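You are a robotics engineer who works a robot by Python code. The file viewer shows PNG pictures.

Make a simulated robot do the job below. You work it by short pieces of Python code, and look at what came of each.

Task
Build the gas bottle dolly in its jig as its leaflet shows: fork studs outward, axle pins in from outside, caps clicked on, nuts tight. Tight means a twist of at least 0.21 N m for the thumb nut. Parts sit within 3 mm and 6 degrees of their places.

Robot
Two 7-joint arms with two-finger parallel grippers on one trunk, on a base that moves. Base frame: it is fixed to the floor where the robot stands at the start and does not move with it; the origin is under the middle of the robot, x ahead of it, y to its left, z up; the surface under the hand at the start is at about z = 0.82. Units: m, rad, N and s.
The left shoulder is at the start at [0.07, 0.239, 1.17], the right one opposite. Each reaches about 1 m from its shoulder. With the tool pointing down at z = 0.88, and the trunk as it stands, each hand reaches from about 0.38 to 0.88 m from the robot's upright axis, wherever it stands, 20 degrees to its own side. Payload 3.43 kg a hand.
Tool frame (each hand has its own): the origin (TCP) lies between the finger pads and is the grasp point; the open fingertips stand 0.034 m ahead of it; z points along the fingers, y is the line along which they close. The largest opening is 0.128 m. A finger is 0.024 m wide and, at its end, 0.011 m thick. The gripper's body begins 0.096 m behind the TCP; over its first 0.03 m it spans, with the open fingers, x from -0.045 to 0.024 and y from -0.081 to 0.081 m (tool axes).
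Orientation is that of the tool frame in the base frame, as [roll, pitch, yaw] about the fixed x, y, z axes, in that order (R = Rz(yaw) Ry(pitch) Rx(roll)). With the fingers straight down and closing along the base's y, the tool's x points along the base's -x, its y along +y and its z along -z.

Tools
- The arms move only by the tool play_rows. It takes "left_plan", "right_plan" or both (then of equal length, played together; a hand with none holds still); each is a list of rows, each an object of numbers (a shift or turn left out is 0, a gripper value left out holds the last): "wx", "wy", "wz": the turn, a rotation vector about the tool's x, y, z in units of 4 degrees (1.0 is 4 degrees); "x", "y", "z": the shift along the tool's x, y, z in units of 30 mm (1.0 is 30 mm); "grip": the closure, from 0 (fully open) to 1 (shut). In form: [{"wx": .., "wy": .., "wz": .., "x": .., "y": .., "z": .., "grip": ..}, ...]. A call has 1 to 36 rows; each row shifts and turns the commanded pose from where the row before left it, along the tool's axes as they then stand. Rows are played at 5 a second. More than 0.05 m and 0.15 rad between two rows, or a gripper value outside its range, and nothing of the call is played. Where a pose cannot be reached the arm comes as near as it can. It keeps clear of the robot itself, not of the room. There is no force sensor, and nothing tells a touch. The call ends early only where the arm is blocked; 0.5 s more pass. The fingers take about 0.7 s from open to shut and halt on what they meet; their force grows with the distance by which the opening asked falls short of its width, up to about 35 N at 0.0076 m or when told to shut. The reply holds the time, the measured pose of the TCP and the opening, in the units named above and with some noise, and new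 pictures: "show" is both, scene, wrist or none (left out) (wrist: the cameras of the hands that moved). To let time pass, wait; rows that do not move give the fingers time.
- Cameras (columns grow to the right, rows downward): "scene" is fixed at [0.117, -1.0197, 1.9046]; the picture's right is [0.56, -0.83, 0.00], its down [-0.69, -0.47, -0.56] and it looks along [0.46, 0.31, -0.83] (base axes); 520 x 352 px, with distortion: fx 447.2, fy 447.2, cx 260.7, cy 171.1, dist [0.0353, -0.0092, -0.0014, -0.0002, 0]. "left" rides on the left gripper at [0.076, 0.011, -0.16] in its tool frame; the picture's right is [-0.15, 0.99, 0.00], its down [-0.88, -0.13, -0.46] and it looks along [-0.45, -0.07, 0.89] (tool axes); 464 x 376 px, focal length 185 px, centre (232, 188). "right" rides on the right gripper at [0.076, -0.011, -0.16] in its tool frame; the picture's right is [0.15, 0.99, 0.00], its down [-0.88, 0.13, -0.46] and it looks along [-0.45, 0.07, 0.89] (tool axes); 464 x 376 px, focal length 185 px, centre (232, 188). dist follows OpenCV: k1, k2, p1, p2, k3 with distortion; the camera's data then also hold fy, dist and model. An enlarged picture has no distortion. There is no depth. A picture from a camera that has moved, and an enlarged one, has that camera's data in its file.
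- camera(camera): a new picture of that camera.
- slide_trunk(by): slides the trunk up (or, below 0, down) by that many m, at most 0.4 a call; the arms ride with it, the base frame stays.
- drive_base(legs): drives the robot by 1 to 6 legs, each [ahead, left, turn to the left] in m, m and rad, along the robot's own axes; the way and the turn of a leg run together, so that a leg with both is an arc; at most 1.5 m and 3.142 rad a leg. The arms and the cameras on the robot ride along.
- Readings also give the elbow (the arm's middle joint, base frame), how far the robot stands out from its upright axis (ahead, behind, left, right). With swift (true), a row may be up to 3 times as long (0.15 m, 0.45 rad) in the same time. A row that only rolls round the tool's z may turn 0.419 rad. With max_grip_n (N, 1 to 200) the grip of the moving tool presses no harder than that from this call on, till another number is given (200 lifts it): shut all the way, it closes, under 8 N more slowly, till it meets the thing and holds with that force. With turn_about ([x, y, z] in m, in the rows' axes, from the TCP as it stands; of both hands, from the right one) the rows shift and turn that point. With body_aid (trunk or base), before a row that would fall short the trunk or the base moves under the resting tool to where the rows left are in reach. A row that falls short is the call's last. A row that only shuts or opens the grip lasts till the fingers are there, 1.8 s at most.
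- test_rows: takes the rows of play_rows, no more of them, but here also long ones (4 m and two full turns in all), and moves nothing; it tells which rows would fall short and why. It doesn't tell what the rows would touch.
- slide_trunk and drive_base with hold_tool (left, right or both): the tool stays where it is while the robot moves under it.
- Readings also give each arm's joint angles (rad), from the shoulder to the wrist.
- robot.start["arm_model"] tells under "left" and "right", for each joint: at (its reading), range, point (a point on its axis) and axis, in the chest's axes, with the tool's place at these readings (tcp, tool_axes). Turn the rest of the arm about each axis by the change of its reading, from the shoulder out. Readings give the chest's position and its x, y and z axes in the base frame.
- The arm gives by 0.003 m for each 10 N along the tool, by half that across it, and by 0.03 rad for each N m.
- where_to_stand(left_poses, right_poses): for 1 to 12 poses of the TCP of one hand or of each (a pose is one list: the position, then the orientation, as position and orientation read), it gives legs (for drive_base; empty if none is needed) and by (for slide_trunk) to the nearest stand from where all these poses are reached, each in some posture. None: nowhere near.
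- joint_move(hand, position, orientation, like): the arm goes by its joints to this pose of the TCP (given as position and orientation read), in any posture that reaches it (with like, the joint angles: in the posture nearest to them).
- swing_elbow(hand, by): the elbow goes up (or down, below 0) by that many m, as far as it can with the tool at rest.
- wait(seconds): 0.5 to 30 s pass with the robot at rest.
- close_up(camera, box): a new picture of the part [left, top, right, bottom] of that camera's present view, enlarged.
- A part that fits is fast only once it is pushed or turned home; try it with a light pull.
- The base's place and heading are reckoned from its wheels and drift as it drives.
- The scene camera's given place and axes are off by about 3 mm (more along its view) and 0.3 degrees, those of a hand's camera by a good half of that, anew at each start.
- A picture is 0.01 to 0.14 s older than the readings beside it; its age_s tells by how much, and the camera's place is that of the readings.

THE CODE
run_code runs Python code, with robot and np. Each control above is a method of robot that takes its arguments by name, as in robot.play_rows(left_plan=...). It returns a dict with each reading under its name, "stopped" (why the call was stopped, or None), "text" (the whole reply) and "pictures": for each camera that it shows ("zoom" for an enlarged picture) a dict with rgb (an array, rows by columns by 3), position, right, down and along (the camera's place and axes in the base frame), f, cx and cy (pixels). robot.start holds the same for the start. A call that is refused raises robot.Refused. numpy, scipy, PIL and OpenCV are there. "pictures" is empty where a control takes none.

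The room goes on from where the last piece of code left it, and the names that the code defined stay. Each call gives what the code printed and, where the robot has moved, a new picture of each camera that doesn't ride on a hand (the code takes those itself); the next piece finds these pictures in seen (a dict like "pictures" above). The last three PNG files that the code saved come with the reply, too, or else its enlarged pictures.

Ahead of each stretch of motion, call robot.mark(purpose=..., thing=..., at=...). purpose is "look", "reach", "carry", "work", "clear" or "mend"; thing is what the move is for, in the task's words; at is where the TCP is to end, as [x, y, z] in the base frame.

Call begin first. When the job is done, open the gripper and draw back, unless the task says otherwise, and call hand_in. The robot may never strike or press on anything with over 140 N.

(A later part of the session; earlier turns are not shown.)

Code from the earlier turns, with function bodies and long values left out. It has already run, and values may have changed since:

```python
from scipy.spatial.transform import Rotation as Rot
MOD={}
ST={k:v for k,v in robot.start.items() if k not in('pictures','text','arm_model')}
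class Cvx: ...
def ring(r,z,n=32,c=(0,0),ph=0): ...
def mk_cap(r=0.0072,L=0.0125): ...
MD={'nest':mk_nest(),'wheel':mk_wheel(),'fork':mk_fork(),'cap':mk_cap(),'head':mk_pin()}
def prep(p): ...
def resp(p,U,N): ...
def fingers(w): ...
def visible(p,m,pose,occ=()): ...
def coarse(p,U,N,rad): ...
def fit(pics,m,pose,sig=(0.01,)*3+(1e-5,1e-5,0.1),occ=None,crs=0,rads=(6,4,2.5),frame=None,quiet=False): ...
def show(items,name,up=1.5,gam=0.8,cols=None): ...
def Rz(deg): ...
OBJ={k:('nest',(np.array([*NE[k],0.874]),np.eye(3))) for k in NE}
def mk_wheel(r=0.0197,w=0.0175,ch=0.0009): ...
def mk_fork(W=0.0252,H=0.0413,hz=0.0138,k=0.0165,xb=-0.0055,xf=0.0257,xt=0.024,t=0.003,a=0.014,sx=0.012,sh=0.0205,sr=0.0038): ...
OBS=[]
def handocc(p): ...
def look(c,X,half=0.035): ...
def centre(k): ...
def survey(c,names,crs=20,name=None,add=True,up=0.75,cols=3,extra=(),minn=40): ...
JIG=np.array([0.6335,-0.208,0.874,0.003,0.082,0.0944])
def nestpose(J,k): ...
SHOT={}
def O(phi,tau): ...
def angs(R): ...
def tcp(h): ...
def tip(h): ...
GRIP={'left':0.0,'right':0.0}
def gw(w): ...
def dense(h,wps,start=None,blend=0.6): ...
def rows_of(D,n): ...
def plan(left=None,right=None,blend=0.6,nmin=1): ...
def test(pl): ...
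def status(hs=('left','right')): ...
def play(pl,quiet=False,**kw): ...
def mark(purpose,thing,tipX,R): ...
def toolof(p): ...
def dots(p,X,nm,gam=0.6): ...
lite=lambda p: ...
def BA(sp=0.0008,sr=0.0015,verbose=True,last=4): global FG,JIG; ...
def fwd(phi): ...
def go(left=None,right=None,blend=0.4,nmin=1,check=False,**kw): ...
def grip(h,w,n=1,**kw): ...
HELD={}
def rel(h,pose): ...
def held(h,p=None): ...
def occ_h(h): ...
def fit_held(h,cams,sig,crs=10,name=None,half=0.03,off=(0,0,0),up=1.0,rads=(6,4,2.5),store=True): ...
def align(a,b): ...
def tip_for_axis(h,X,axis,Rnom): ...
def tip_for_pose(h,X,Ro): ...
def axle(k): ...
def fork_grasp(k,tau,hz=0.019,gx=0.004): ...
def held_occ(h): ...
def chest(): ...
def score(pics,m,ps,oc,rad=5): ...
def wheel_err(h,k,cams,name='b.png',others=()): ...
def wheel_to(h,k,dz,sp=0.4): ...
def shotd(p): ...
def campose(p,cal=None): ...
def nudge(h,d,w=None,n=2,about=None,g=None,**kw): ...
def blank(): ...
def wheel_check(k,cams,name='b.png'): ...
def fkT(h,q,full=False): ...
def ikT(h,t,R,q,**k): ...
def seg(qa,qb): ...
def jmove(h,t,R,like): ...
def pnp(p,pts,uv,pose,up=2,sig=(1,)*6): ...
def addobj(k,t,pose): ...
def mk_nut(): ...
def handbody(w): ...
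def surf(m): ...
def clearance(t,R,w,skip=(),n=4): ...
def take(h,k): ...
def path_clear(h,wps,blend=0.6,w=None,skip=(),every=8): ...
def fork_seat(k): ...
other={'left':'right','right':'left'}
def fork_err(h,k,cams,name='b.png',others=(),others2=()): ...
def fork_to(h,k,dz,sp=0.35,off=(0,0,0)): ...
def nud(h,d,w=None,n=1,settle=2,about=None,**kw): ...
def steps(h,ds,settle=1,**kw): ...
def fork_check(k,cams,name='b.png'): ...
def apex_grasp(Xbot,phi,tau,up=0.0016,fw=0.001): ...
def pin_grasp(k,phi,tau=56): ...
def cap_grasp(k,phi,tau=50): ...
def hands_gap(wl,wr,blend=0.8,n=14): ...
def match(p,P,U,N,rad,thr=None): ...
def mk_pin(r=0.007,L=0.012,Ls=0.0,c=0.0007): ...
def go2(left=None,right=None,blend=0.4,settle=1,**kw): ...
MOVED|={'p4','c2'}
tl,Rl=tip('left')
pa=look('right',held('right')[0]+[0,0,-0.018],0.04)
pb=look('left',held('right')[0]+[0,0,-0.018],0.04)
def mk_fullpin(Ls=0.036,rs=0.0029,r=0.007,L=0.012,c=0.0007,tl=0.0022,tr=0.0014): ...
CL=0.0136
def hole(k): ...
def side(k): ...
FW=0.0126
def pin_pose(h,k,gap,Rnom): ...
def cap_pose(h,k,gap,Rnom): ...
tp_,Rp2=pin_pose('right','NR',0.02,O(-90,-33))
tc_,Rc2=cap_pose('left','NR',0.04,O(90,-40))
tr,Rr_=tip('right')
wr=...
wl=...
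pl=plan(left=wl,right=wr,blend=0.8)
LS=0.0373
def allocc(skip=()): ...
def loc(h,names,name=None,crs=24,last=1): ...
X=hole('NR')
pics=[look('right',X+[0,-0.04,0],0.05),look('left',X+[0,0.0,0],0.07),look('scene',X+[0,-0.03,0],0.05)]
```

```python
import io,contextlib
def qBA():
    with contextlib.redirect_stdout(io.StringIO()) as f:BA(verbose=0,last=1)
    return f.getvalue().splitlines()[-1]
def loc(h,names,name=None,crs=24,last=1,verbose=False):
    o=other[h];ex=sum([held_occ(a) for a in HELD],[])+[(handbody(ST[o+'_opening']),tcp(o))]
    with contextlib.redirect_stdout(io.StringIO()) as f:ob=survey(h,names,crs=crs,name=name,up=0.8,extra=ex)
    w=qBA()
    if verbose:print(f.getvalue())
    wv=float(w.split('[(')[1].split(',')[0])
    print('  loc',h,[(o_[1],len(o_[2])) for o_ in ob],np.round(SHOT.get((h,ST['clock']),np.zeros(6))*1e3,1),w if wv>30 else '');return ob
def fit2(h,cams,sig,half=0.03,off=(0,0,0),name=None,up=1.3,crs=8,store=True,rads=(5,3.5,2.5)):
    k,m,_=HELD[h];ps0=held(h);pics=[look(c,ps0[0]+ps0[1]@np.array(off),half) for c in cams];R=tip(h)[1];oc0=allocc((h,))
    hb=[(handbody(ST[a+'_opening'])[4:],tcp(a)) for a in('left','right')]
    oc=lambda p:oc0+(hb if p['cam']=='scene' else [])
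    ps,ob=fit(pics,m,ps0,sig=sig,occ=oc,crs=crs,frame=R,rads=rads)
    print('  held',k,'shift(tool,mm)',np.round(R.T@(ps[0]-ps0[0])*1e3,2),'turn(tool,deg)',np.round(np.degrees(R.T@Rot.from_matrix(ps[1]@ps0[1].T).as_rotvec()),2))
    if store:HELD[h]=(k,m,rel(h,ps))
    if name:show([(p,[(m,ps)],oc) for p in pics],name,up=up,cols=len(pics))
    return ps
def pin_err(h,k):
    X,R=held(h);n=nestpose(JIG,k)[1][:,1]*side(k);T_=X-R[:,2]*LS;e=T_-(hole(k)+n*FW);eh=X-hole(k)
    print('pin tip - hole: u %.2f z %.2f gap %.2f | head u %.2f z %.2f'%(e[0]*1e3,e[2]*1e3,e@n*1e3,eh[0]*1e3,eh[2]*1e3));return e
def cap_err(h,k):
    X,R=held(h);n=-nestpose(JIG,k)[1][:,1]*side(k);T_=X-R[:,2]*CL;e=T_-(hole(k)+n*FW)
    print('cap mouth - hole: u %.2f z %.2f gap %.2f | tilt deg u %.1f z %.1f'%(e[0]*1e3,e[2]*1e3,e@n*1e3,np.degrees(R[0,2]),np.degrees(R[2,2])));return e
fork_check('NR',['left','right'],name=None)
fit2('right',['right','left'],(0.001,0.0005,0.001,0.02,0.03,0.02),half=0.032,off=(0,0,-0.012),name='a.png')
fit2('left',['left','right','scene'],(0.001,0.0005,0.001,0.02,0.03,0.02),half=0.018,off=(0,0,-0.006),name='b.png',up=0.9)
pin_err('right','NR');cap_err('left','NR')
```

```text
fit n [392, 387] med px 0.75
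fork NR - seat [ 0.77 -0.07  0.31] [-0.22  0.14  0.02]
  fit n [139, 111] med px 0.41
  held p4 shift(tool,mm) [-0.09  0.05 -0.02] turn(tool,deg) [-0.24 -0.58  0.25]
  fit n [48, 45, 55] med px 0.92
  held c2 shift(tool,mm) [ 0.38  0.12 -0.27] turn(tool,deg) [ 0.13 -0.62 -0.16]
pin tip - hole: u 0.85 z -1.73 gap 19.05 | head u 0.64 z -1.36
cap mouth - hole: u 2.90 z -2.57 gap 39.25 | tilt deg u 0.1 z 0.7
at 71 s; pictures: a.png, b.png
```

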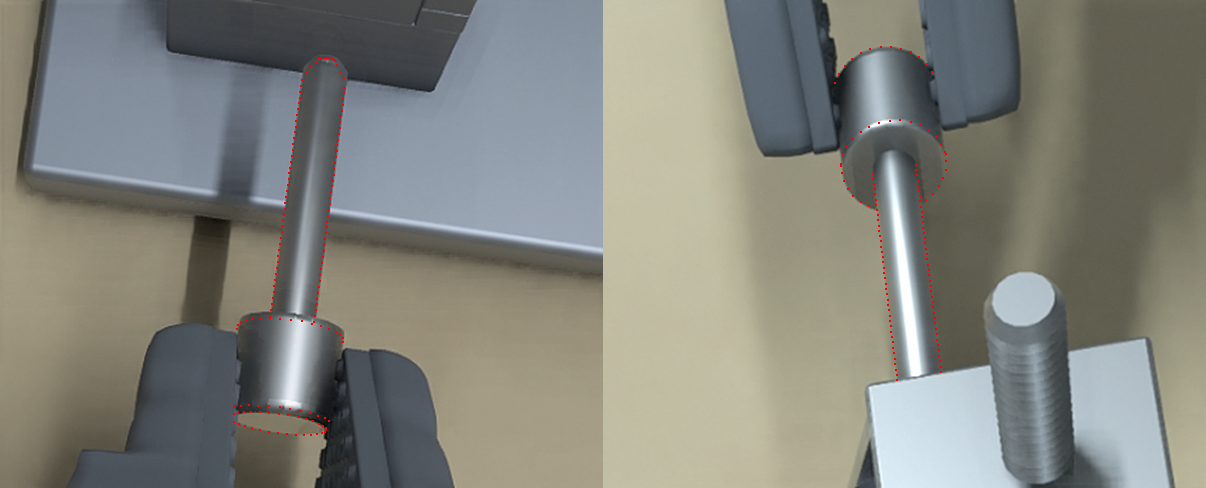

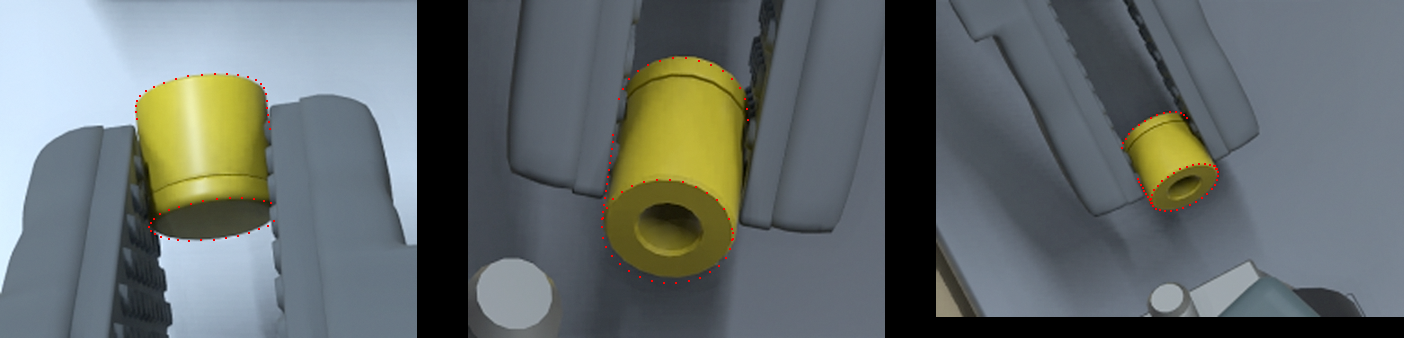

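```python
def move_to(h,t2,R2,n=3,settle=2,rows=False,**kw):
    t,R=tip(h);rw=nudge(h,t2-t,Rot.from_matrix(R2@R.T).as_rotvec(),n,rows=True)+[{}]*settle
    return rw if rows else play({h+'_plan':rw},**kw)
t2,R2=pin_pose('right','NR',0.003,tip('right')[1]);mark('carry','axle pin',t2,R2)
move_to('right',t2,R2,quiet=True)
def pin_look(h,k,others,name='a.png',cams=None,o2=None):
    loc(h,[k]+others)
    cams=cams or [h,other[h]]
    if other[h] in cams:loc(other[h],[k]+(o2 or others))
    fit2(h,cams,(0.0003,0.0002,0.0003,0.01,0.015,0.01),half=0.036,off=(0,0,-0.016),name=name)
    if not name:blank()
    return pin_err(h,k)
pin_look('right','NR',['FR'])
```

```text
loc right [('NR', 162), ('FR', 123)] [ 1.2  0.3  0.1  0.  -0.3 -1.1] 
  loc left [('NR', 170), ('FR', 134)] [ 1.3 -0.1 -0.3  0.1 -0.4  0.8] 
  fit n [147, 79] med px 0.51
  held p4 shift(tool,mm) [ 0.07  0.08 -0.02] turn(tool,deg) [-0.06 -0.1   0.06]
pin tip - hole: u 1.60 z -1.14 gap 3.66 | head u 1.35 z -0.92
at 72 s; pictures: scene, a.png
```

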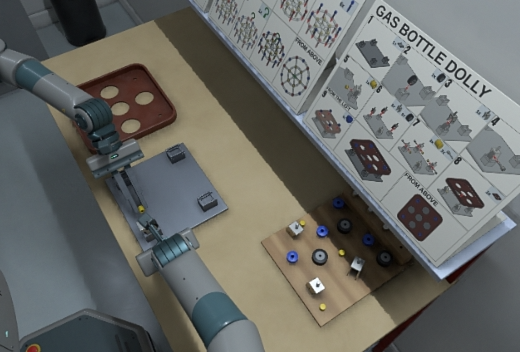

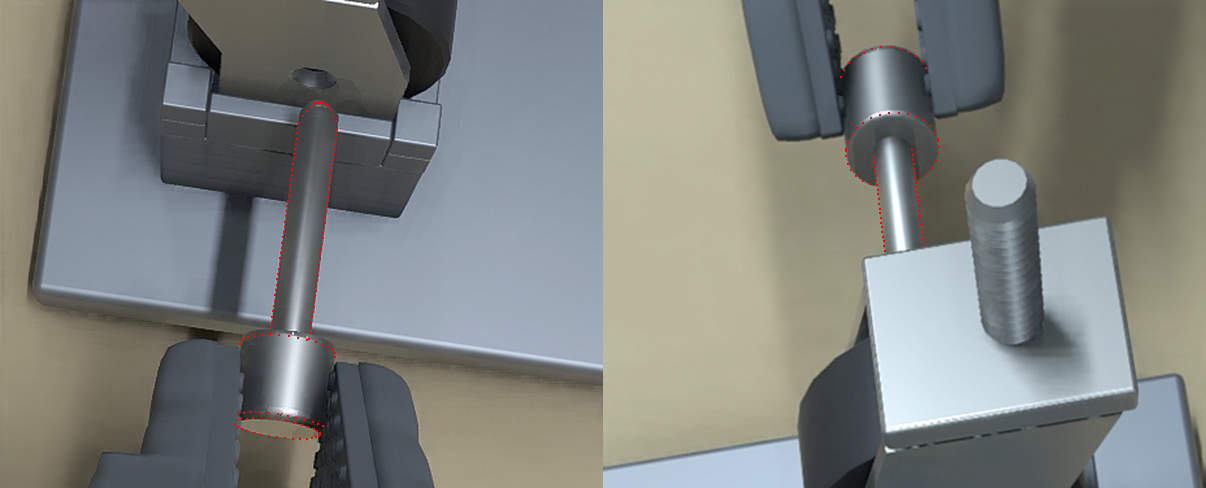

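```python
nud('right',[-0.0014,0.0025,0.0011],quiet=True)
pin_look('right','NR',['FR'],name=None)
```

```text
loc right [('NR', 177), ('FR', 123)] [ 1.1  0.7  0.1  0.5  0.  -1.6] 
  loc left [('NR', 179), ('FR', 133)] [ 1.  -0.  -0.1 -0.  -0.6  0.9] 
  fit n [147, 77] med px 0.51
  held p4 shift(tool,mm) [ 0.01  0.05 -0.06] turn(tool,deg) [-0.01 -0.1  -0.  ]
pin tip - hole: u -0.02 z 0.03 gap 1.24 | head u -0.31 z 0.36
at 72 s; pictures: scene, z.png
```

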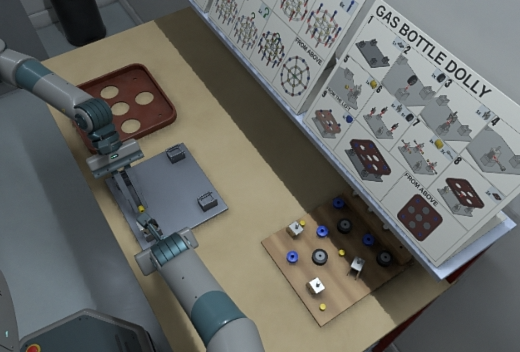

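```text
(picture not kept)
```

```python
t,R=tip('right');mark('work','axle pin',t+[0,0.0385,0],R)
nud('right',[0,0.014,0],n=4,settle=1,quiet=True)
pin_look('right','NR',['FR'],name='a.png')
old=OBJ['FNR'];fork_check('NR',['left','right'],name=None);OBJ['FNR']=old
```

```text
loc right [('NR', 167), ('FR', 121)] [ 1.6  0.3 -0.1  0.1 -1.2  0.7] 
  loc left [('NR', 167), ('FR', 134)] [ 1.2 -0.2 -0.4 -0.1 -0.4  0.7] 
  fit n [112, 56] med px 0.54
  held p4 shift(tool,mm) [0.01 0.1  0.06] turn(tool,deg) [ 0.04  0.03 -0.07]
pin tip - hole: u -0.33 z 0.20 gap -12.01 | head u -0.56 z 0.52
  fit n [352, 397] med px 0.57
fork NR - seat [0.52 0.07 0.3 ] [-1.19  0.09 -0.87]
at 74 s; pictures: scene, a.png
```

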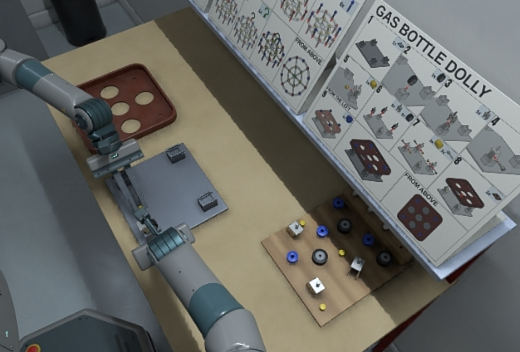

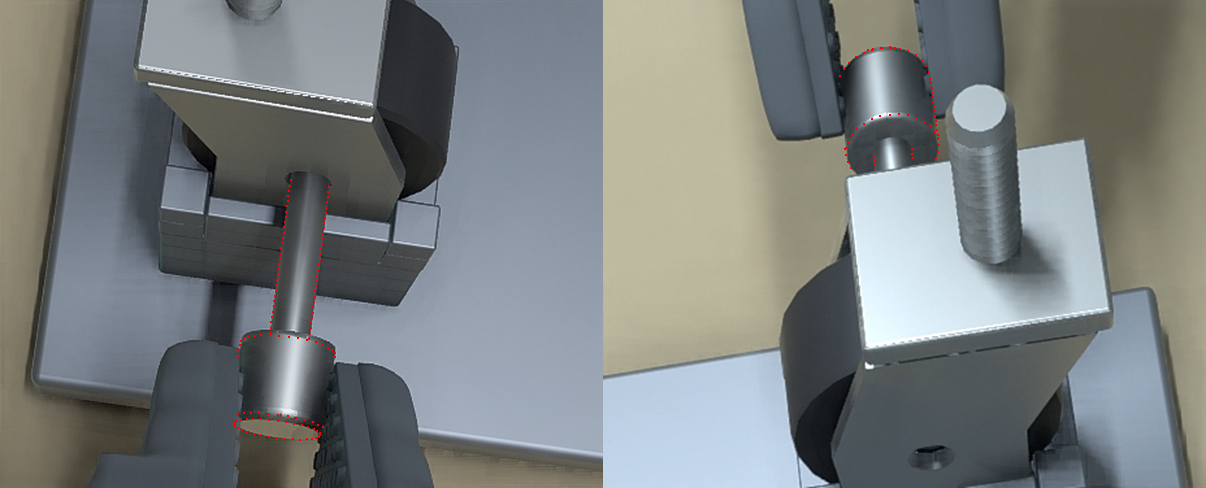

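```python
play({'right_plan':nudge('right',[0.0002,0.005,-0.0005],n=1,rows=True)+nudge('right',[0,0.0185,0],n=5,rows=True)+[{}]},quiet=True)
pin_look('right','NR',['FR'],name=None)
old=OBJ['FNR'];fork_check('NR',['left','right'],name='a.png');OBJ['FNR']=old
```

```text
loc right [('NR', 62), ('FR', 123)] [ 1.4  0.2 -0.1  0.1 -0.5 -1.8] 
  loc left [('NR', 165), ('FR', 133)] [ 0.9  0.  -0.1 -0.1 -0.4  0.9] 
  fit n [62, 34] med px 0.81
  held p4 shift(tool,mm) [ 0.05 -0.04 -0.04] turn(tool,deg) [ 0.11  0.24 -0.18]
pin tip - hole: u -0.71 z -0.86 gap -35.06 | head u -0.80 z -0.77
  fit n [380, 382] med px 0.74
fork NR - seat [ 0.73  0.82 -0.05] [0.48 0.04 0.08]
at 75 s; pictures: scene, z.png, a.png
```

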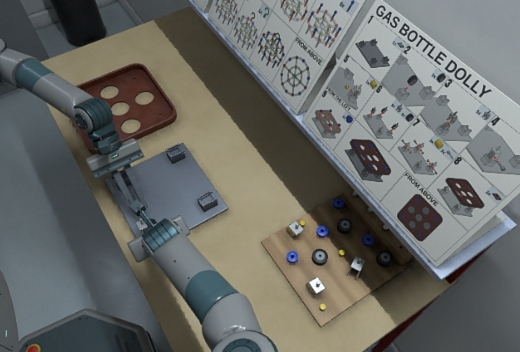

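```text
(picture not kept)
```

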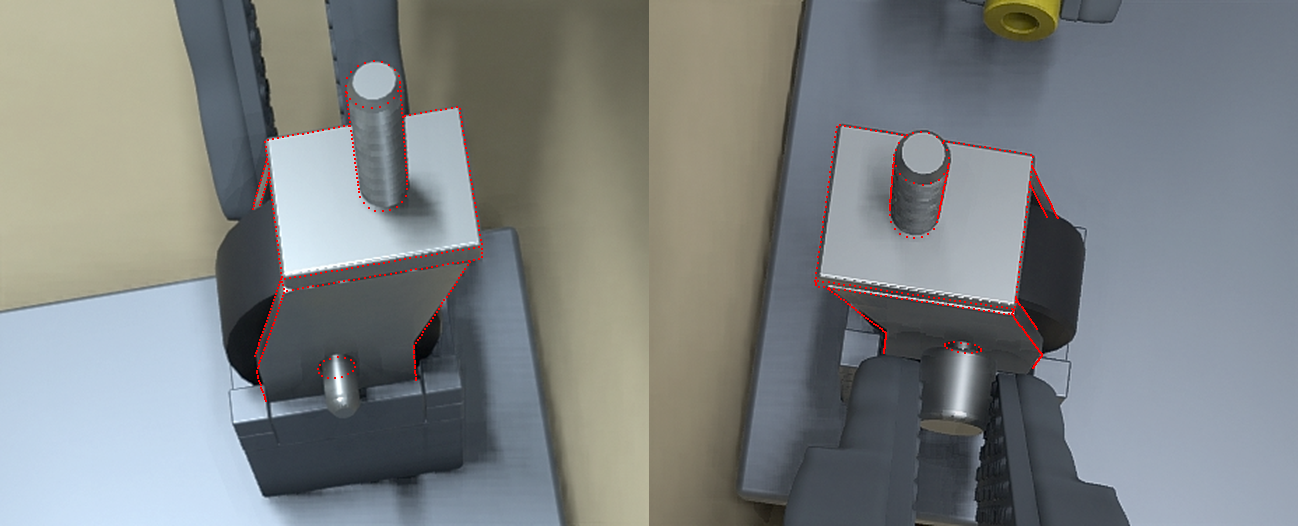

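```python
t2,R2=cap_pose('left','NR',0.016,tip('left')[1]);mark('carry','cap',t2,R2)
rl=move_to('left',t2,R2,n=4,settle=2,rows=True)
rr=nudge('right',[0.0004,0.003,0.0004],n=2,rows=True);rr+=[{}]*(len(rl)-len(rr))
play({'left_plan':rl,'right_plan':rr},quiet=True)
def pin_tip_fit(h,k,cams):
    """pose of the inserted pin from both ends"""
    return fit2(h,cams,(0.0003,0.0002,0.0003,0.01,0.015,0.01),half=0.036,off=(0,0,-0.016))
loc('right',['NR','FR']);loc('left',['NR','FR'])
fork_check('NR',['left','right'],name=None)
pin_tip_fit('right','NR',['right','left']);pin_err('right','NR')
fit2('left',['left','right','scene'],(0.0003,0.0002,0.0003,0.01,0.015,0.01),half=0.018,off=(0,0,-0.006));cap_err('left','NR')
X=hole('NR');pics=[look('left',X+[0,0.022,0],0.025),look('right',X+[0,0.0,0],0.045)]
show([(p,[(MD['pin'],held('right')),(MD['hcap'],held('left'))],allocc(('left','right'))) for p in pics],'a.png',up=1.4)
```

```text
loc right [('NR', 44), ('FR', 124)] [ 0.2 -0.3  1.7  0.  -0.9 -2.1] 
  loc left [('NR', 144), ('FR', 137)] [ 0.7 -0.1  0.5 -0.4 -0.9 -0.4] 
  fit n [359, 390] med px 0.67
fork NR - seat [0.83 0.62 0.34] [-0.34  0.01 -0.14]
  fit n [60, 37] med px 0.71
  held p4 shift(tool,mm) [ 0.01  0.12 -0.06] turn(tool,deg) [-0.31  0.17  0.48]
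pin tip - hole: u 0.35 z -0.36 gap -36.82 | head u 0.01 z -0.42
  fit n [51, 52, 12] med px 0.77
  held c2 shift(tool,mm) [ 0.08  0.09 -0.02] turn(tool,deg) [-0.13  0.19  0.15]
cap mouth - hole: u -0.06 z -0.24 gap 16.18 | tilt deg u -0.0 z -0.2
at 77 s; pictures: scene, a.png
```

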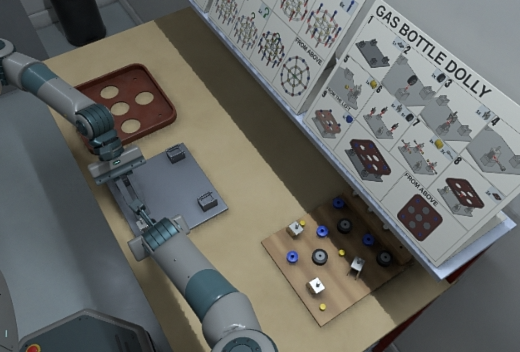

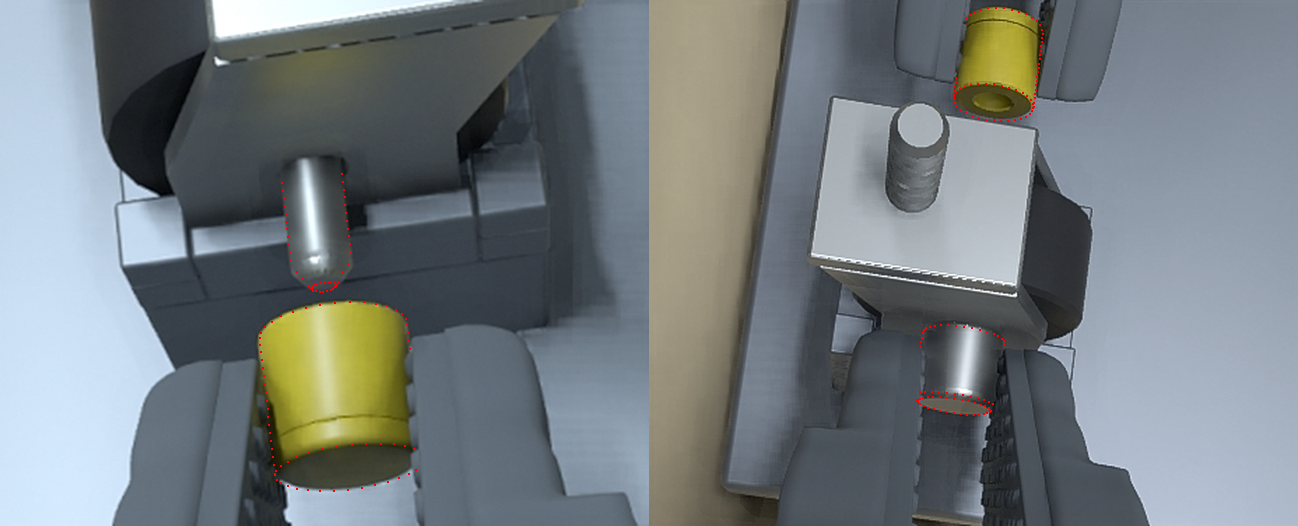

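```python
t,R=tip('left');mark('work','cap',t+[0,-0.0155,0],R)
play({'left_plan':nudge('left',[0.0003,-0.004,0],n=1,rows=True)+nudge('left',[0,-0.010,0],n=4,rows=True)+[{}]},quiet=True)
def pc_look(hp,k,others,name='a.png',scene=False):
    hc=other[hp]
    loc(hp,[k]+others);loc(hc,[k]+others)
    fork_check(k,['left','right'],name=None)
    fit2(hp,[hp],(0.0003,0.0002,0.0003,0.005,0.005,0.005),half=0.02,off=(0,0,0.004));pin_err(hp,k)
    fit2(hc,[hc],(0.0003,0.0002,0.0003,0.005,0.005,0.005),half=0.018,off=(0,0,-0.006));cap_err(hc,k)
    X=hole(k);s=side(k);pics=[look(hc,X+[0,-s*0.018,0],0.022),look(hp,X+[0,s*0.018,0],0.022)]
    if name:show([(p,[(MD['pin'],held(hp)),(MD['hcap'],held(hc))],allocc(('left','right'))) for p in pics],name,up=1.2)
    else:blank()
pc_look('right','NR',['FR'])
```

```text
loc right [('NR', 38), ('FR', 123)] [ 0.2 -0.4  1.6 -0.  -0.8 -1.7] 
  loc left [('NR', 67), ('FR', 138)] [ 0.   0.3  0.5 -0.1 -0.5 -0.2] 
  fit n [345, 389] med px 0.76
fork NR - seat [0.81 0.69 0.36] [-0.01  0.08 -0.11]
  fit n [50] med px 0.60
  held p4 shift(tool,mm) [-0.06  0.02 -0.01] turn(tool,deg) [ 0.    0.02 -0.01]
pin tip - hole: u 0.37 z -0.54 gap -36.76 | head u 0.07 z -0.61
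  fit n [50] med px 0.75
  held c2 shift(tool,mm) [-0.03 -0.08 -0.01] turn(tool,deg) [ 0.03  0.02 -0.03]
cap mouth - hole: u -0.10 z -1.00 gap 2.17 | tilt deg u -0.1 z -0.2
at 78 s; pictures: scene, a.png
```

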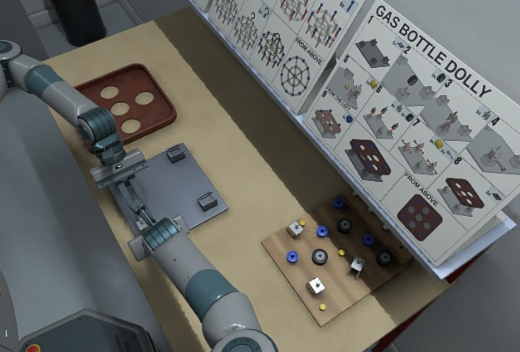

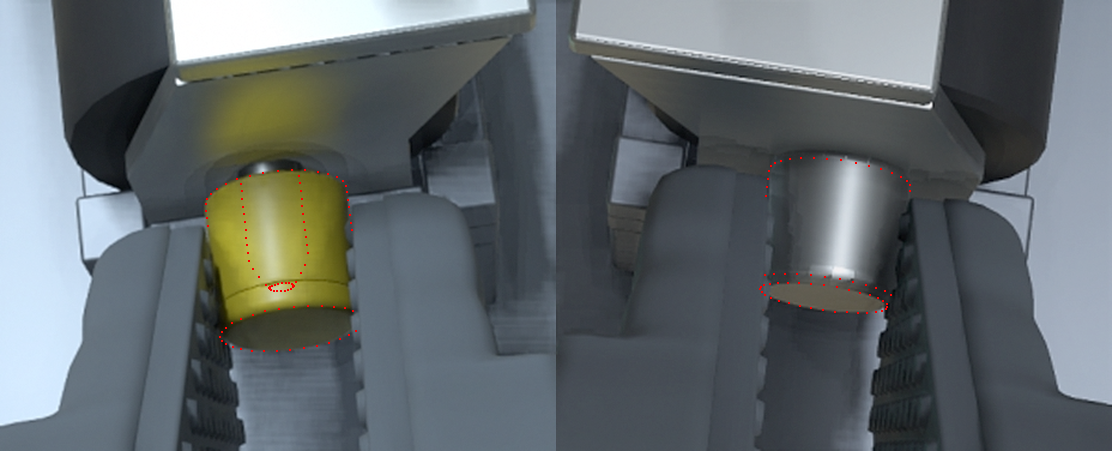

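```python
play({'left_plan':nudge('left',[0,-0.0052,0.0003],n=3,rows=True)+[{}],'right_plan':[{}]+nudge('right',[0,0.0028,0],n=2,rows=True)+[{}]},quiet=True)
pc_look('right','NR',['FR'])
def span(hp):
    a=held(hp)[0];b,R=held(other[hp]);print('head to cap mouth mm %.2f'%(np.linalg.norm(b-R[:,2]*CL-a)*1e3))
span('right')
```

```text
loc right [('NR', 40), ('FR', 124)] [0.3 0.1 0.5 0.2 0.1 0.1] 
  loc left [('NR', 63), ('FR', 135)] [-1.2 -0.5  0.8 -0.7  0.  -0.5] 
  fit n [367, 365] med px 0.84
fork NR - seat [0.53 1.28 0.29] [0.13 0.16 0.3 ]
  fit n [54] med px 0.64
  held p4 shift(tool,mm) [0.02 0.03 0.01] turn(tool,deg) [ 0.    0.02 -0.01]
pin tip - hole: u 0.70 z -0.51 gap -36.30 | head u 0.38 z -0.25
  fit n [51] med px 0.84
  held c2 shift(tool,mm) [-0.02 -0.08  0.02] turn(tool,deg) [ 0.02  0.01 -0.03]
cap mouth - hole: u -0.00 z 0.40 gap 0.64 | tilt deg u -0.4 z 0.1
head to cap mouth mm 26.85
at 79 s; pictures: scene, a.png
```

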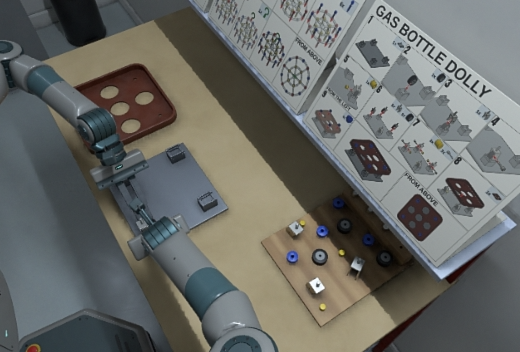

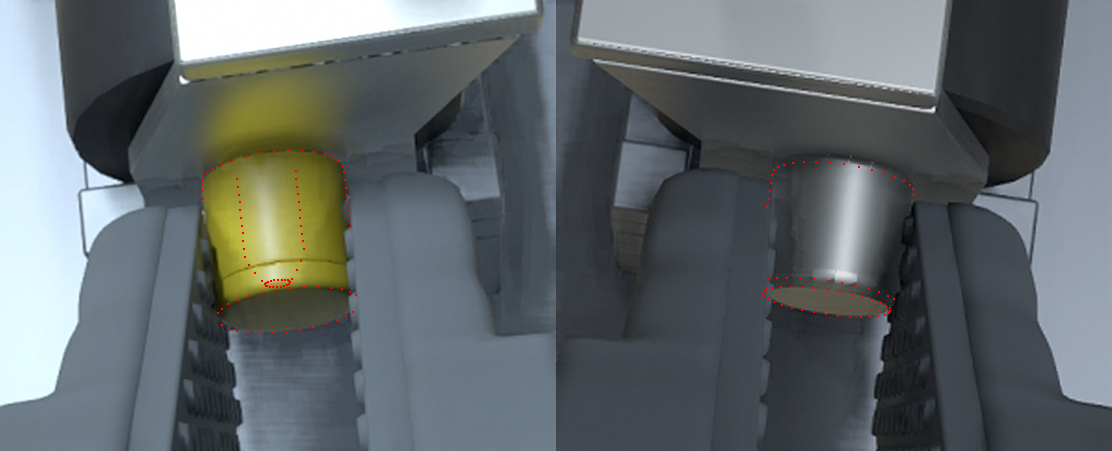

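```python
play({'left_plan':nudge('left',[0,0.0057,0],n=2,rows=True)+[{}],'right_plan':nudge('right',[0,-0.005,0],n=2,rows=True)+[{}]},quiet=True)
pc_look('right','NR',['FR']);span('right')
```

```text
loc right [('NR', 43), ('FR', 123)] [ 0.2 -0.1  0.3 -0.  -0.4 -0.4] 
  loc left [('NR', 54), ('FR', 121)] [ 0.2 -0.   1.1 -0.5 -0.3  0.2] 
  fit n [364, 369] med px 0.73
fork NR - seat [0.38 1.55 0.81] [-0.4  -0.45  0.22]
  fit n [55] med px 0.44
  held p4 shift(tool,mm) [0.02 0.05 0.01] turn(tool,deg) [ 0.01  0.   -0.02]
pin tip - hole: u 0.49 z 0.36 gap -35.88 | head u 0.22 z 0.18
  fit n [52] med px 0.51
  held c2 shift(tool,mm) [ 0.   -0.    0.04] turn(tool,deg) [ 0.01  0.02 -0.01]
cap mouth - hole: u -0.19 z 1.01 gap 0.28 | tilt deg u -0.2 z -0.7
head to cap mouth mm 26.92
at 80 s; pictures: scene, a.png
```

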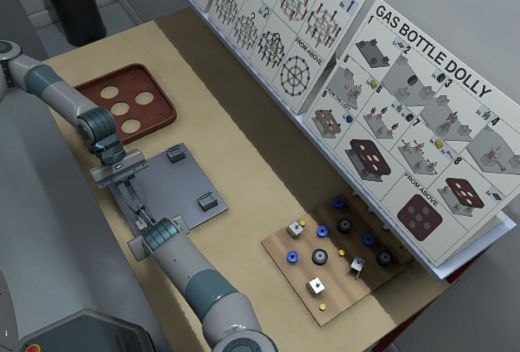

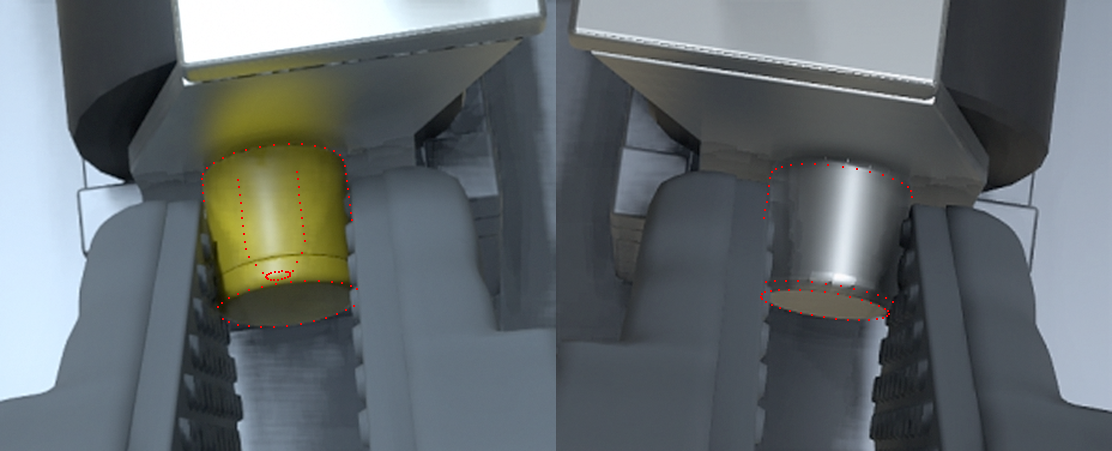

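```python
def wheel_grasp(k,phi,tau=45):
    X=OBJ[k][1][0];return X+0.0015*fwd(phi)+[0,0,0.0018],O(phi,tau)
for k,phis in(('w4',(-20,-10,0,10)),('w3',(-50,-40,-30,-20,-10,0)),('w2',(-60,-40,-20,0,20,40))):
    for phi in phis:
        g,R=wheel_grasp(k,phi);print(k,phi,clearance(g,R,0.05,[k],3),clearance(g-0.04*R[:,2],R,0.05,[k],1))
pc,Rc=chest()
def reach(h,t,R,q=None):
    q,e=ikT(h,t,R,ST[h+'_joint angles'] if q is None else q,iters=80,null=0.2);m=MOD[h];return round(e*1e3,1),np.round(q,2)
for nm,(t,R) in dict(f1=fork_grasp('f1',15),f5=fork_grasp('f5',35),f5b=fork_grasp('f5',25),w2=wheel_grasp('w2',-40),w3=wheel_grasp('w3',-30)).items():
    print(nm,reach('left',t,R,[1.4,0.3,-1.5,1.3,-2,0.8,-1.8]),clearance(t,R,0.04 if nm[0]=='f' else 0.05,[nm[:2]],2))
for k,phi,tau in(('NL',180,15),('FL',0,35)):
    X,_=fork_seat(k);print(k,reach('left',X+[0,0,0.02],O(phi,tau),[1.4,0.8,-1.5,2,-1.5,1.4,-1.8 if phi==0 else 1.3]))
```

```text
w4 -20 [(0.7, 'n3', 1), (8.4, 'f5', 6), (12.1, 'rack', 0)] [(8.7, 'n3', 0)]
w4 -10 [(1.8, 'n3', 1), (4.2, 'f5', 6), (14.1, 'f4', 1)] [(14.1, 'f4', 1)]
w4 0 [(3.9, 'f4', 1), (5.4, 'f5', 6), (7.4, 'n3', 1)] [(3.9, 'f4', 1)]
w4 10 [(0.4, 'f4', 1), (5.5, 'rack', 2), (6.9, 'n3', 0)] [(0.4, 'f4', 1)]
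w3 -50 [(0.6, 'n4', 1), (8.8, 'n2', 3), (15.4, 'rack', 1)] [(8.6, 'n4', 0)]
w3 -40 [(2.9, 'n4', 1), (12.4, 'n2', 3), (19.2, 'rack', 1)] [(12.9, 'n2', 2)]
w3 -30 [(7.8, 'n4', 1), (15.0, 'n2', 3), (21.0, 'n3', 2)] [(15.5, 'n2', 2)]
w3 -20 [(12.9, 'n4', 1), (15.1, 'n3', 2), (16.7, 'n2', 3)] [(17.2, 'n2', 2)]
w3 -10 [(12.6, 'n4', 0), (12.8, 'n3', 2), (14.3, 'c3', 3)] [(16.9, 'n2', 0)]
w3 0 [(9.6, 'n4', 0), (14.9, 'n2', 1), (15.6, 'n3', 2)] [(15.4, 'n2', 0)]
w2 -60 [(5.6, 'n2', 1), (6.4, 'f1', 1), (13.8, 'n1', 3)] [(6.4, 'f1', 1)]
w2 -40 [(4.6, 'f1', 1), (13.7, 'f5', 3), (13.9, 'n2', 1)] [(5.3, 'f1', 1)]
w2 -20 [(6.6, 'f5', 3), (12.4, 'f1', 1), (12.7, 'n2', 0)] [(12.4, 'f1', 1)]
w2 0 [(1.5, 'f5', 3), (13.1, 'n1', 1), (16.1, 'n2', 0)] [(5.4, 'f5', 3)]
w2 20 [(2.8, 'n1', 1), (4.5, 'f5', 3), (22.5, 'c3', 2)] [(4.5, 'f5', 3)]
w2 40 [(3.9, 'n1', 1), (11.5, 'f5', 3), (11.8, 'c3', 2)] [(11.5, 'f5', 3)]
f1 (np.float64(238.4), array([ 1.45,  0.08, -1.5 ,  0.88, -1.55,  1.33, -2.97])) [(2.5, 'c1', 0), (14.8, 'shelf', 8)]
f5 (np.float64(267.6), array([ 1.31, -0.04, -1.32,  0.87, -1.55,  1.12, -2.97])) [(20.5, 'w2', 1), (28.4, 'c4', 2)]
f5b (np.float64(260.7), array([ 1.4 , -0.14, -1.41,  0.73, -1.55,  1.22, -2.97])) [(23.3, 'c4', 2), (23.6, 'w2', 1)]
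w2 (np.float64(0.0), array([ 1.48,  0.13, -1.83,  1.35, -2.28,  0.73, -2.13])) [(4.6, 'f1', 1), (13.7, 'f5', 3)]
w3 (np.float64(0.0), array([ 1.47,  0.02, -1.84,  0.93, -2.06,  0.65, -2.32])) [(7.8, 'n4', 1), (15.0, 'n2', 3)]
NL (np.float64(0.0), array([ 1.6 ,  1.05, -1.68,  2.16, -1.37,  1.59,  1.2 ]))
FL (np.float64(0.1), array([ 1.39,  1.11, -1.58,  2.34, -2.35,  1.38, -1.74]))
at 80 s; pictures: none, as the robot has not moved
```

```python
def release_pc(hp,k,relax=0.0018):
    hc=other[hp];s=side(k);pls={}
    for h,sg in((hp,s),(hc,-s)):
        t,R=tip(h);rows=nudge(h,[0,-sg*relax,-0.0003],n=1,rows=True)+[dict(grip=gw(0.03))]
        GRIP[h]=gw(0.03);pls[h]=rows
    ws={h:[(tip(h)[0]+[0,sg*0.012,0.012],tip(h)[1],None,0.4),(tip(h)[0]+[0,sg*0.045,0.06],tip(h)[1],0.045,0.8)] for h,sg in((hp,s),(hc,-s))}
    pl=plan(left=ws['left'],right=ws['right'],blend=0.4)
    mark('clear','axle pin and cap',ws['right'][-1][0],ws['right'][-1][1])
    play({h+'_plan':pls[h][:1] for h in pls},quiet=True) if False else None
    play({h+'_plan':pls[h]+pl[h+'_plan'] for h in pls})
    OBJ['P'+k]=('pin',held(hp)) if False else ('pin',(hole(k)+[0,s*FW,0],Rot.from_rotvec([-s*np.pi/2,0,0]).as_matrix()))
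    OBJ['C'+k]=('hcap',(hole(k)-[0,s*(FW+CL),0],Rot.from_rotvec([s*np.pi/2,0,0]).as_matrix()))
    HELD.clear()
release_pc('right','NR')
loc('right',['NR','FR']);loc('left',['NR','FR'])
fork_check('NR',['left','right'],name=None)
X=hole('NR');pics=[look(c,X+[0,0,0.01],0.045) for c in('left','right','scene')]
show([(p,[(MD['pin'],OBJ['PNR'][1]),(MD['hcap'],OBJ['CNR'][1])],allocc(('PNR','CNR'))) for p in pics],'a.png',up=0.95,cols=3)
pc,Rc=chest()
for nm,(t,R),j7 in [('f1',fork_grasp('f1',15,0.023),2.7),('f1',fork_grasp('f1',22,0.023),2.7),('f5',(fork_grasp('f5',35)[0],O(88.4,-35)),0),('f5',(fork_grasp('f5',35)[0],O(88.4,-30)),0)]:
    print(nm,reach('left',t,R,[1.4,0.3,-1.5,1.3,-2,0.8,j7]),clearance(t,R,0.036,[nm],2))
X,_=fork_seat('FL');print(reach('left',X+[0,0,0.02],O(180,-33),[1.4,0.8,-1.5,2,-1.5,1.4,1.3]))
for phi in(-8,-4,0,4):
    g=OBJ['w4'][1][0]+0.0013*fwd(phi)+[0,0,0.001];print(phi,clearance(g,O(phi,40),0.049,['w4'],4))
```

```text
right tip [ 0.5535 -0.3645  0.9299] [-89.65 -32.78   0.05] open 0.0451 q [ 1.84  0.5  -1.92  2.21 -1.5   0.68 -0.01] elb [ 0.52 -0.83  1.26]
left tip [ 0.5553 -0.2241  0.9296] [ 90.1  -38.84   0.13] open 0.0452 q [ 1.24  1.27 -1.27  2.36 -1.36  1.   -0.48] elb [0.39 0.24 1.12]
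  loc right [('NR', 167), ('FR', 124)] [ 1.1  0.6 -1.1  0.1  0.1 -0.7] 
  loc left [('NR', 150), ('FR', 138)] [ 0.4 -1.2 -0.  -1.2 -0.2  0.6] 
  fit n [389, 390] med px 0.81
fork NR - seat [0.47 0.68 0.43] [ 0.04  0.37 -0.01]
f1 (np.float64(0.1), array([ 1.49,  0.08, -1.58,  0.87, -1.47,  1.3 ,  2.51])) [(6.3, 'c1', 0), (14.8, 'shelf', 8)]
f1 (np.float64(0.1), array([ 1.46,  0.15, -1.54,  0.97, -1.44,  1.21,  2.5 ])) [(4.6, 'c1', 0), (17.0, 'shelf', 8)]
f5 (np.float64(0.0), array([ 1.37, -0.03, -1.46,  0.87, -1.41,  1.05, -0.72])) [(20.2, 'w2', 3), (28.4, 'c4', 0)]
f5 (np.float64(0.0), array([ 1.41, -0.08, -1.49,  0.81, -1.43,  1.11, -0.7 ])) [(21.9, 'w2', 3), (25.6, 'c4', 0)]
(np.float64(0.1), array([ 1.39,  1.11, -1.54,  2.32, -2.28,  1.4 ,  1.37]))
-8 [(3.4, 'n3', 1), (13.3, 'f4', 1), (13.4, 'rack', 2), (14.7, 'f5', 6)]
-4 [(5.4, 'n3', 1), (11.6, 'f4', 1), (11.9, 'rack', 2), (14.7, 'f5', 6)]
0 [(7.5, 'n3', 1), (10.3, 'rack', 2), (10.7, 'f4', 1), (14.7, 'f5', 6)]
4 [(8.2, 'n3', 0), (8.5, 'rack', 2), (9.5, 'f4', 1), (16.2, 'f5', 6)]
at 82 s; pictures: scene, a.png
```

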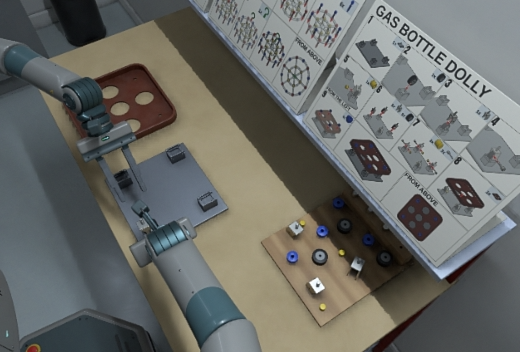

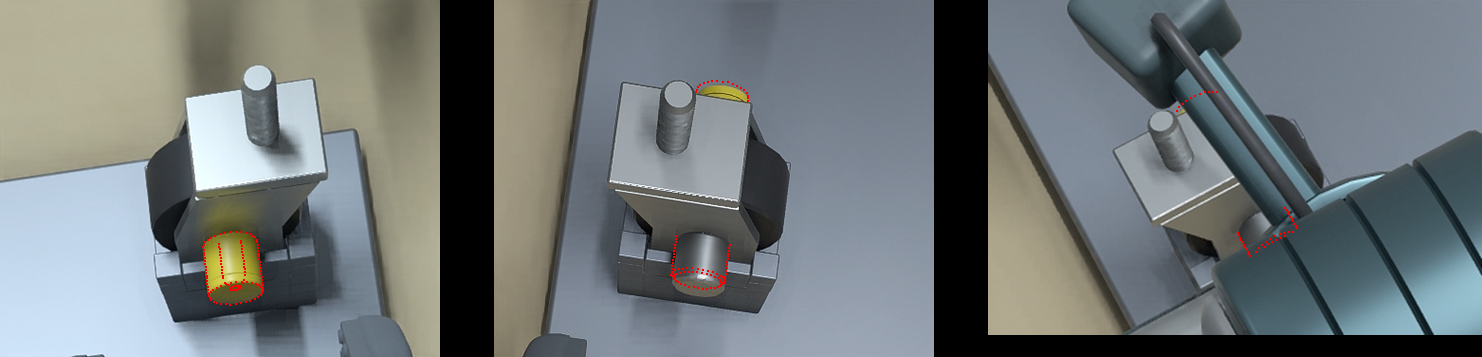

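```python
OBJ['PNR']=('pin',(hole('NR')+[0,-FW,0],OBJ['PNR'][1][1]));OBJ['CNR']=('hcap',(hole('NR')+[0,FW+CL,0],OBJ['CNR'][1][1]))
def wheel_grasp(k,phi,tau=45):
    X=OBJ[k][1][0];return X+(0.0008 if tau>42 else 0.0006)*fwd(phi)+[0,0,0.0022 if tau>42 else 0.0014],O(phi,tau)
def run(left=None,right=None,blend=0.8,settle=1,show_clear=True,wl=None,wr=None,dry=False,**kw):
    if show_clear:
        for h,w,ww in(('left',left,wl),('right',right,wr)):
            if w:print(h,end=': ');path_clear(h,w,every=32,blend=blend,w=ww)
    if left and right:hands_gap(left,right,blend)
    pl=plan(left,right,blend);r=test(pl)
    if 'every row is in reach' not in r['text'] or dry:return False
    n=len(next(iter(pl.values())));settle=settle if n<36 else 0
    play({k:v+[dict(grip=v[-1]['grip'])]*settle for k,v in pl.items()},**kw);return True
g3,R3=wheel_grasp('w3',-24);p3=g3-0.065*R3[:,2]+[0,0,0.012]
wl=[(np.array([0.58,-0.19,1.0]),O(75,-25),0.05,0.8),(np.array([0.72,-0.28,1.02]),O(15,18),0.05,0.9),(np.array([0.86,-0.45,0.975]),O(-22,43),0.05,0.8),(p3,R3,0.05,0.45)]
wr=[(np.array([0.57,-0.47,0.99]),O(-80,-22),0.05,0.8),(np.array([0.70,-0.70,1.02]),O(-30,18),0.05),(np.array([0.80,-0.77,1.0]),O(-2,38),0.05,0.6)]
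mark('reach','wheel',p3,R3)
run(wl,wr,dry=True);blank()
```

```text
left: 43:FNR0/999 48:FNR0/999 74:FNR0/999 92:NL0/999 97:NL0/999 98:FNR0/999 90:FNR0/999 101:FNR0/999 115:WNR0/999 140:FR0/999 125:FR0/999 98:FR0/999 102:FR0/999 88:shelf5/999 70:shelf5/999 50:f12/999 35:f12/999 41:f13/999 37:n22/999 29:n20/999
right: 39:FNR0/999 44:FNR0/999 78:FNR0/999 116:FNR0/999 142:n11/999 147:n10/999 136:f50/999 141:f50/999 134:shelf4/999 131:shelf4/999 126:shelf5/999 121:f50/999 107:f50/999 95:f50/999 93:f50/999
gap [119, 133, 191, 175, 156, 155, 166, 157, 151, 143, 140, 144, 150, 152]
test 31 rows: every row is in reach
at 82 s; pictures: scene, z.png
```

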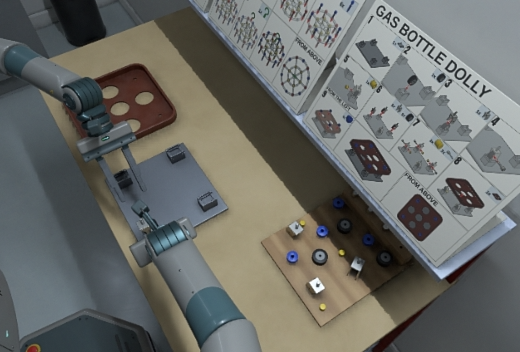

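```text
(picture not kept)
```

```python
wl[2]=(np.array([0.87,-0.445,0.98]),O(-22,43),0.05,0.8)
run(wl,wr,show_clear=False)
loc('left',['w3','w2','f1','c3','c1'],verbose=True)
g3,R3=wheel_grasp('w3',-24);mark('reach','wheel',g3,R3)
wl=[(g3-0.025*R3[:,2]+[0,0,0.003],R3,0.05,0.4),(g3,R3,0.05,0.25)]
path_clear('left',wl,skip=['w3'],every=14,blend=0.4)
go2(wl,None)
loc('left',['w3','w2','f1','c3','c1'],name='a.png')
g3,R3=wheel_grasp('w3',-24);t,R=tip('left');print('to go',(g3-t)*1e3,angs(R))
```

```text
gap [119, 133, 191, 175, 156, 155, 166, 158, 155, 150, 147, 147, 150, 152]
test 31 rows: every row is in reach
left tip [ 0.9455 -0.5337  0.8976] [-24.18  44.99   0.05] open 0.05 q [ 1.46  0.16 -1.62  1.3  -2.32  1.   -2.09] elb [ 0.63 -0.15  1.13]
right tip [ 0.7994 -0.7706  1.0009] [-2.25 38.16  0.31] open 0.0493 q [ 1.97  0.97 -1.99  1.92 -1.96  1.01 -2.1 ] elb [ 0.37 -0.98  1.26]
left w3 shift mm [ 3.1 -1.7  0.2] n 318 / 324 med 0.51
left w2 shift mm [ 2.7 -1.2  0.5] n 314 / 324 med 0.66
left f1 shift mm [ 3.2 -2.2 -0.2] n 552 / 587 med 0.56
left c3 shift mm [1.2 0.3 1.8] n 68 / 79 med 0.96
left c1 shift mm [ 1.4 -1.2  0.1] n 30 / 40 med 0.41

  loc left [('w3', 159), ('w2', 157), ('f1', 138), ('c3', 68), ('c1', 30)] [-2.2  1.5  0.   1.2  1.2 -1.8] worst [(38.0, (('left', 89.1), 'c1')), (21.3, (('scene', 3.4), 'FR')), (20.6, (('right', 3.4), 'FR'))] cost 720.1 prior 139.5 200
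28:n20/999 28:n22/999 24:n22/999 20:n22/999 19:n22/999 17:n40/999 14:n40/999 14:n40/999 14:n40/999 11:n41/999 11:n41/999
left tip [ 0.9915 -0.5531  0.8407] [-24.19  45.04   0.03] open 0.05 q [ 1.39  0.03 -1.64  0.96 -2.28  0.82 -2.24] elb [ 0.62 -0.2   1.09]
  loc left [('w3', 149), ('w2', 138), ('f1', 144), ('c3', 74)] [-2.5  1.9  0.3 -0.8  0.3 -1.9] worst [(38.2, (('left', 89.1), 'c1')), (23.0, (('scene', 3.4), 'FR')), (20.6, (('right', 3.4), 'FR'))] cost 740.1 prior 144.2 204
to go [-0.768   1.3883 -1.3091] [-24.19  45.13  -0.05]
at 91 s; pictures: scene, a.png
```

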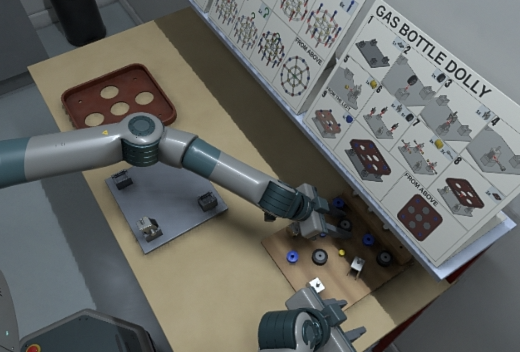

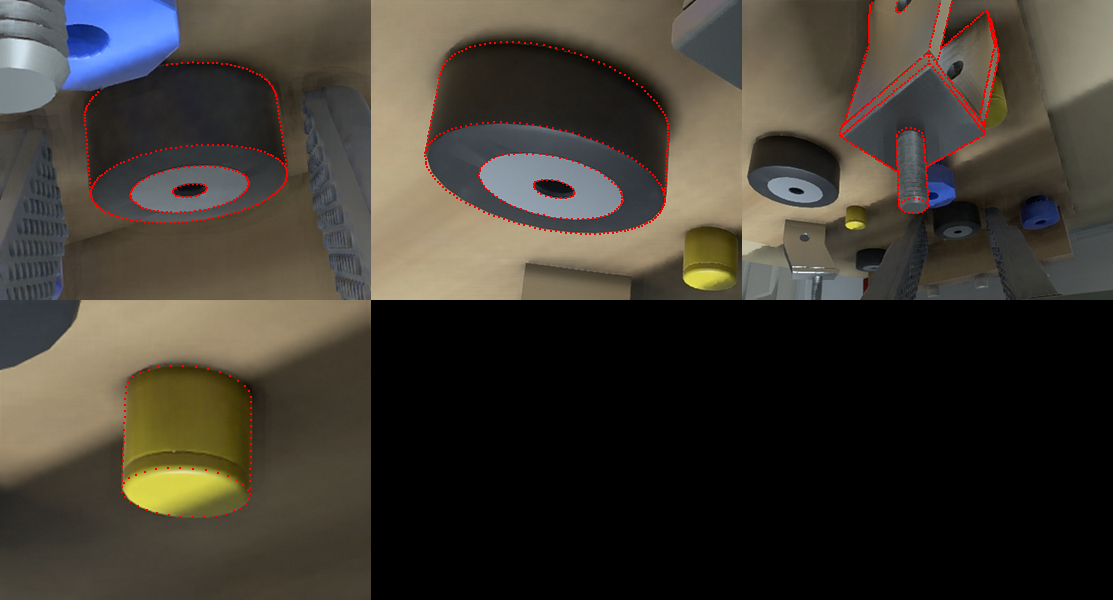

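```python
OBS[:]=[o for o in OBS if not(o[1]=='c1' and o[0]['shot']==('left',89.1))]
def close_on(h,k,d,refs,gain=0.8):
    play({h+'_plan':nudge(h,np.array(d)*gain,n=1,rows=True)+[dict(grip=1.0)]},quiet=True)
    o=OBJ.pop(k);MOVED.add(k);loc(h,refs);OBJ[k]=o;take(h,k);print('opening',ST[h+'_opening'])
close_on('left','w3',g3-t,['w2','f1','c3'])
fit2('left',['left'],(0.001,0.002,0.0007,0.03,0.02,0.03),name='a.png',up=1.0,crs=12);print(HELD['left'][2][0],HELD['left'][2][1][:,2])
Xa,Rn=axle('NL');th_,Rh=tip_for_axis('left',Xa+[0,0,0.02],Rn[:,1],O(90,-45))
t,R=tip('left')
wl=[(t+[-0.008,0.006,0.035],R,None,0.45),(np.array([0.92,-0.49,0.955]),O(-22,43),None,0.6),(np.array([0.80,-0.35,1.01]),O(0,30),None,0.9),(np.array([0.63,-0.15,0.995]),O(65,-22)),(th_+[0,0.005,0.035],Rh,None,0.8),(th_,Rh,None,0.35)]
g4,R4=wheel_grasp('w4',0,40);p4=g4-0.07*R4[:,2]+[0,0,0.012]
t,R=tip('right')
wr=[(t+[0.02,0.0,-0.003],R,0.049,0.1),(np.array([0.90,-0.735,0.965]),O(0,41),0.049,0.5),(p4,R4,0.049,0.3)]
run(wl,wr,dry=True,wl=0.039)
```

```text
loc left [('w2', 141), ('f1', 147), ('c3', 71)] [-2.9  1.9  0.5 -0.1  1.2 -1.1] 
opening 0.0384
  fit n [298] med px 0.48
  held w3 shift(tool,mm) [ 0.08 -0.8   0.14] turn(tool,deg) [-0.03  0.06  0.12]
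[ 0.0034 -0.0001  0.001 ] [-0.711  -0.0024 -0.7032]
left: 13:n41/30n2 15:n41/29n2 18:n40/20n2 35:n22/38n2 42:shelf5/46f1 43:shelf5/50f1 58:shelf5/69f1 88:shelf5/91f1 104:FR0/122FR 100:FR0/120FR 116:shelf5/117FR 117:shelf4/113FR 113:FL0/108FNR 104:FL0/90FNR 97:FL0/98FNR 83:FL2/94FL 65:NL0/77NL 49:NL0/59NL 35:NL0/40NL 19:NL0/18NL 13:NL0/9NL
right: 94:f50/999 93:f50/999 89:f50/999 84:f50/999 76:f50/999 69:f50/999 71:shelf5/999 62:shelf5/999 53:f40/999 36:f40/999 18:f40/999 16:f40/999 18:f40/999
gap [157, 155, 158, 157, 187, 231, 268, 320, 381, 451, 511, 546, 561, 562]
test 32 rows: every row is in reach
at 92 s; pictures: scene, a.png
```

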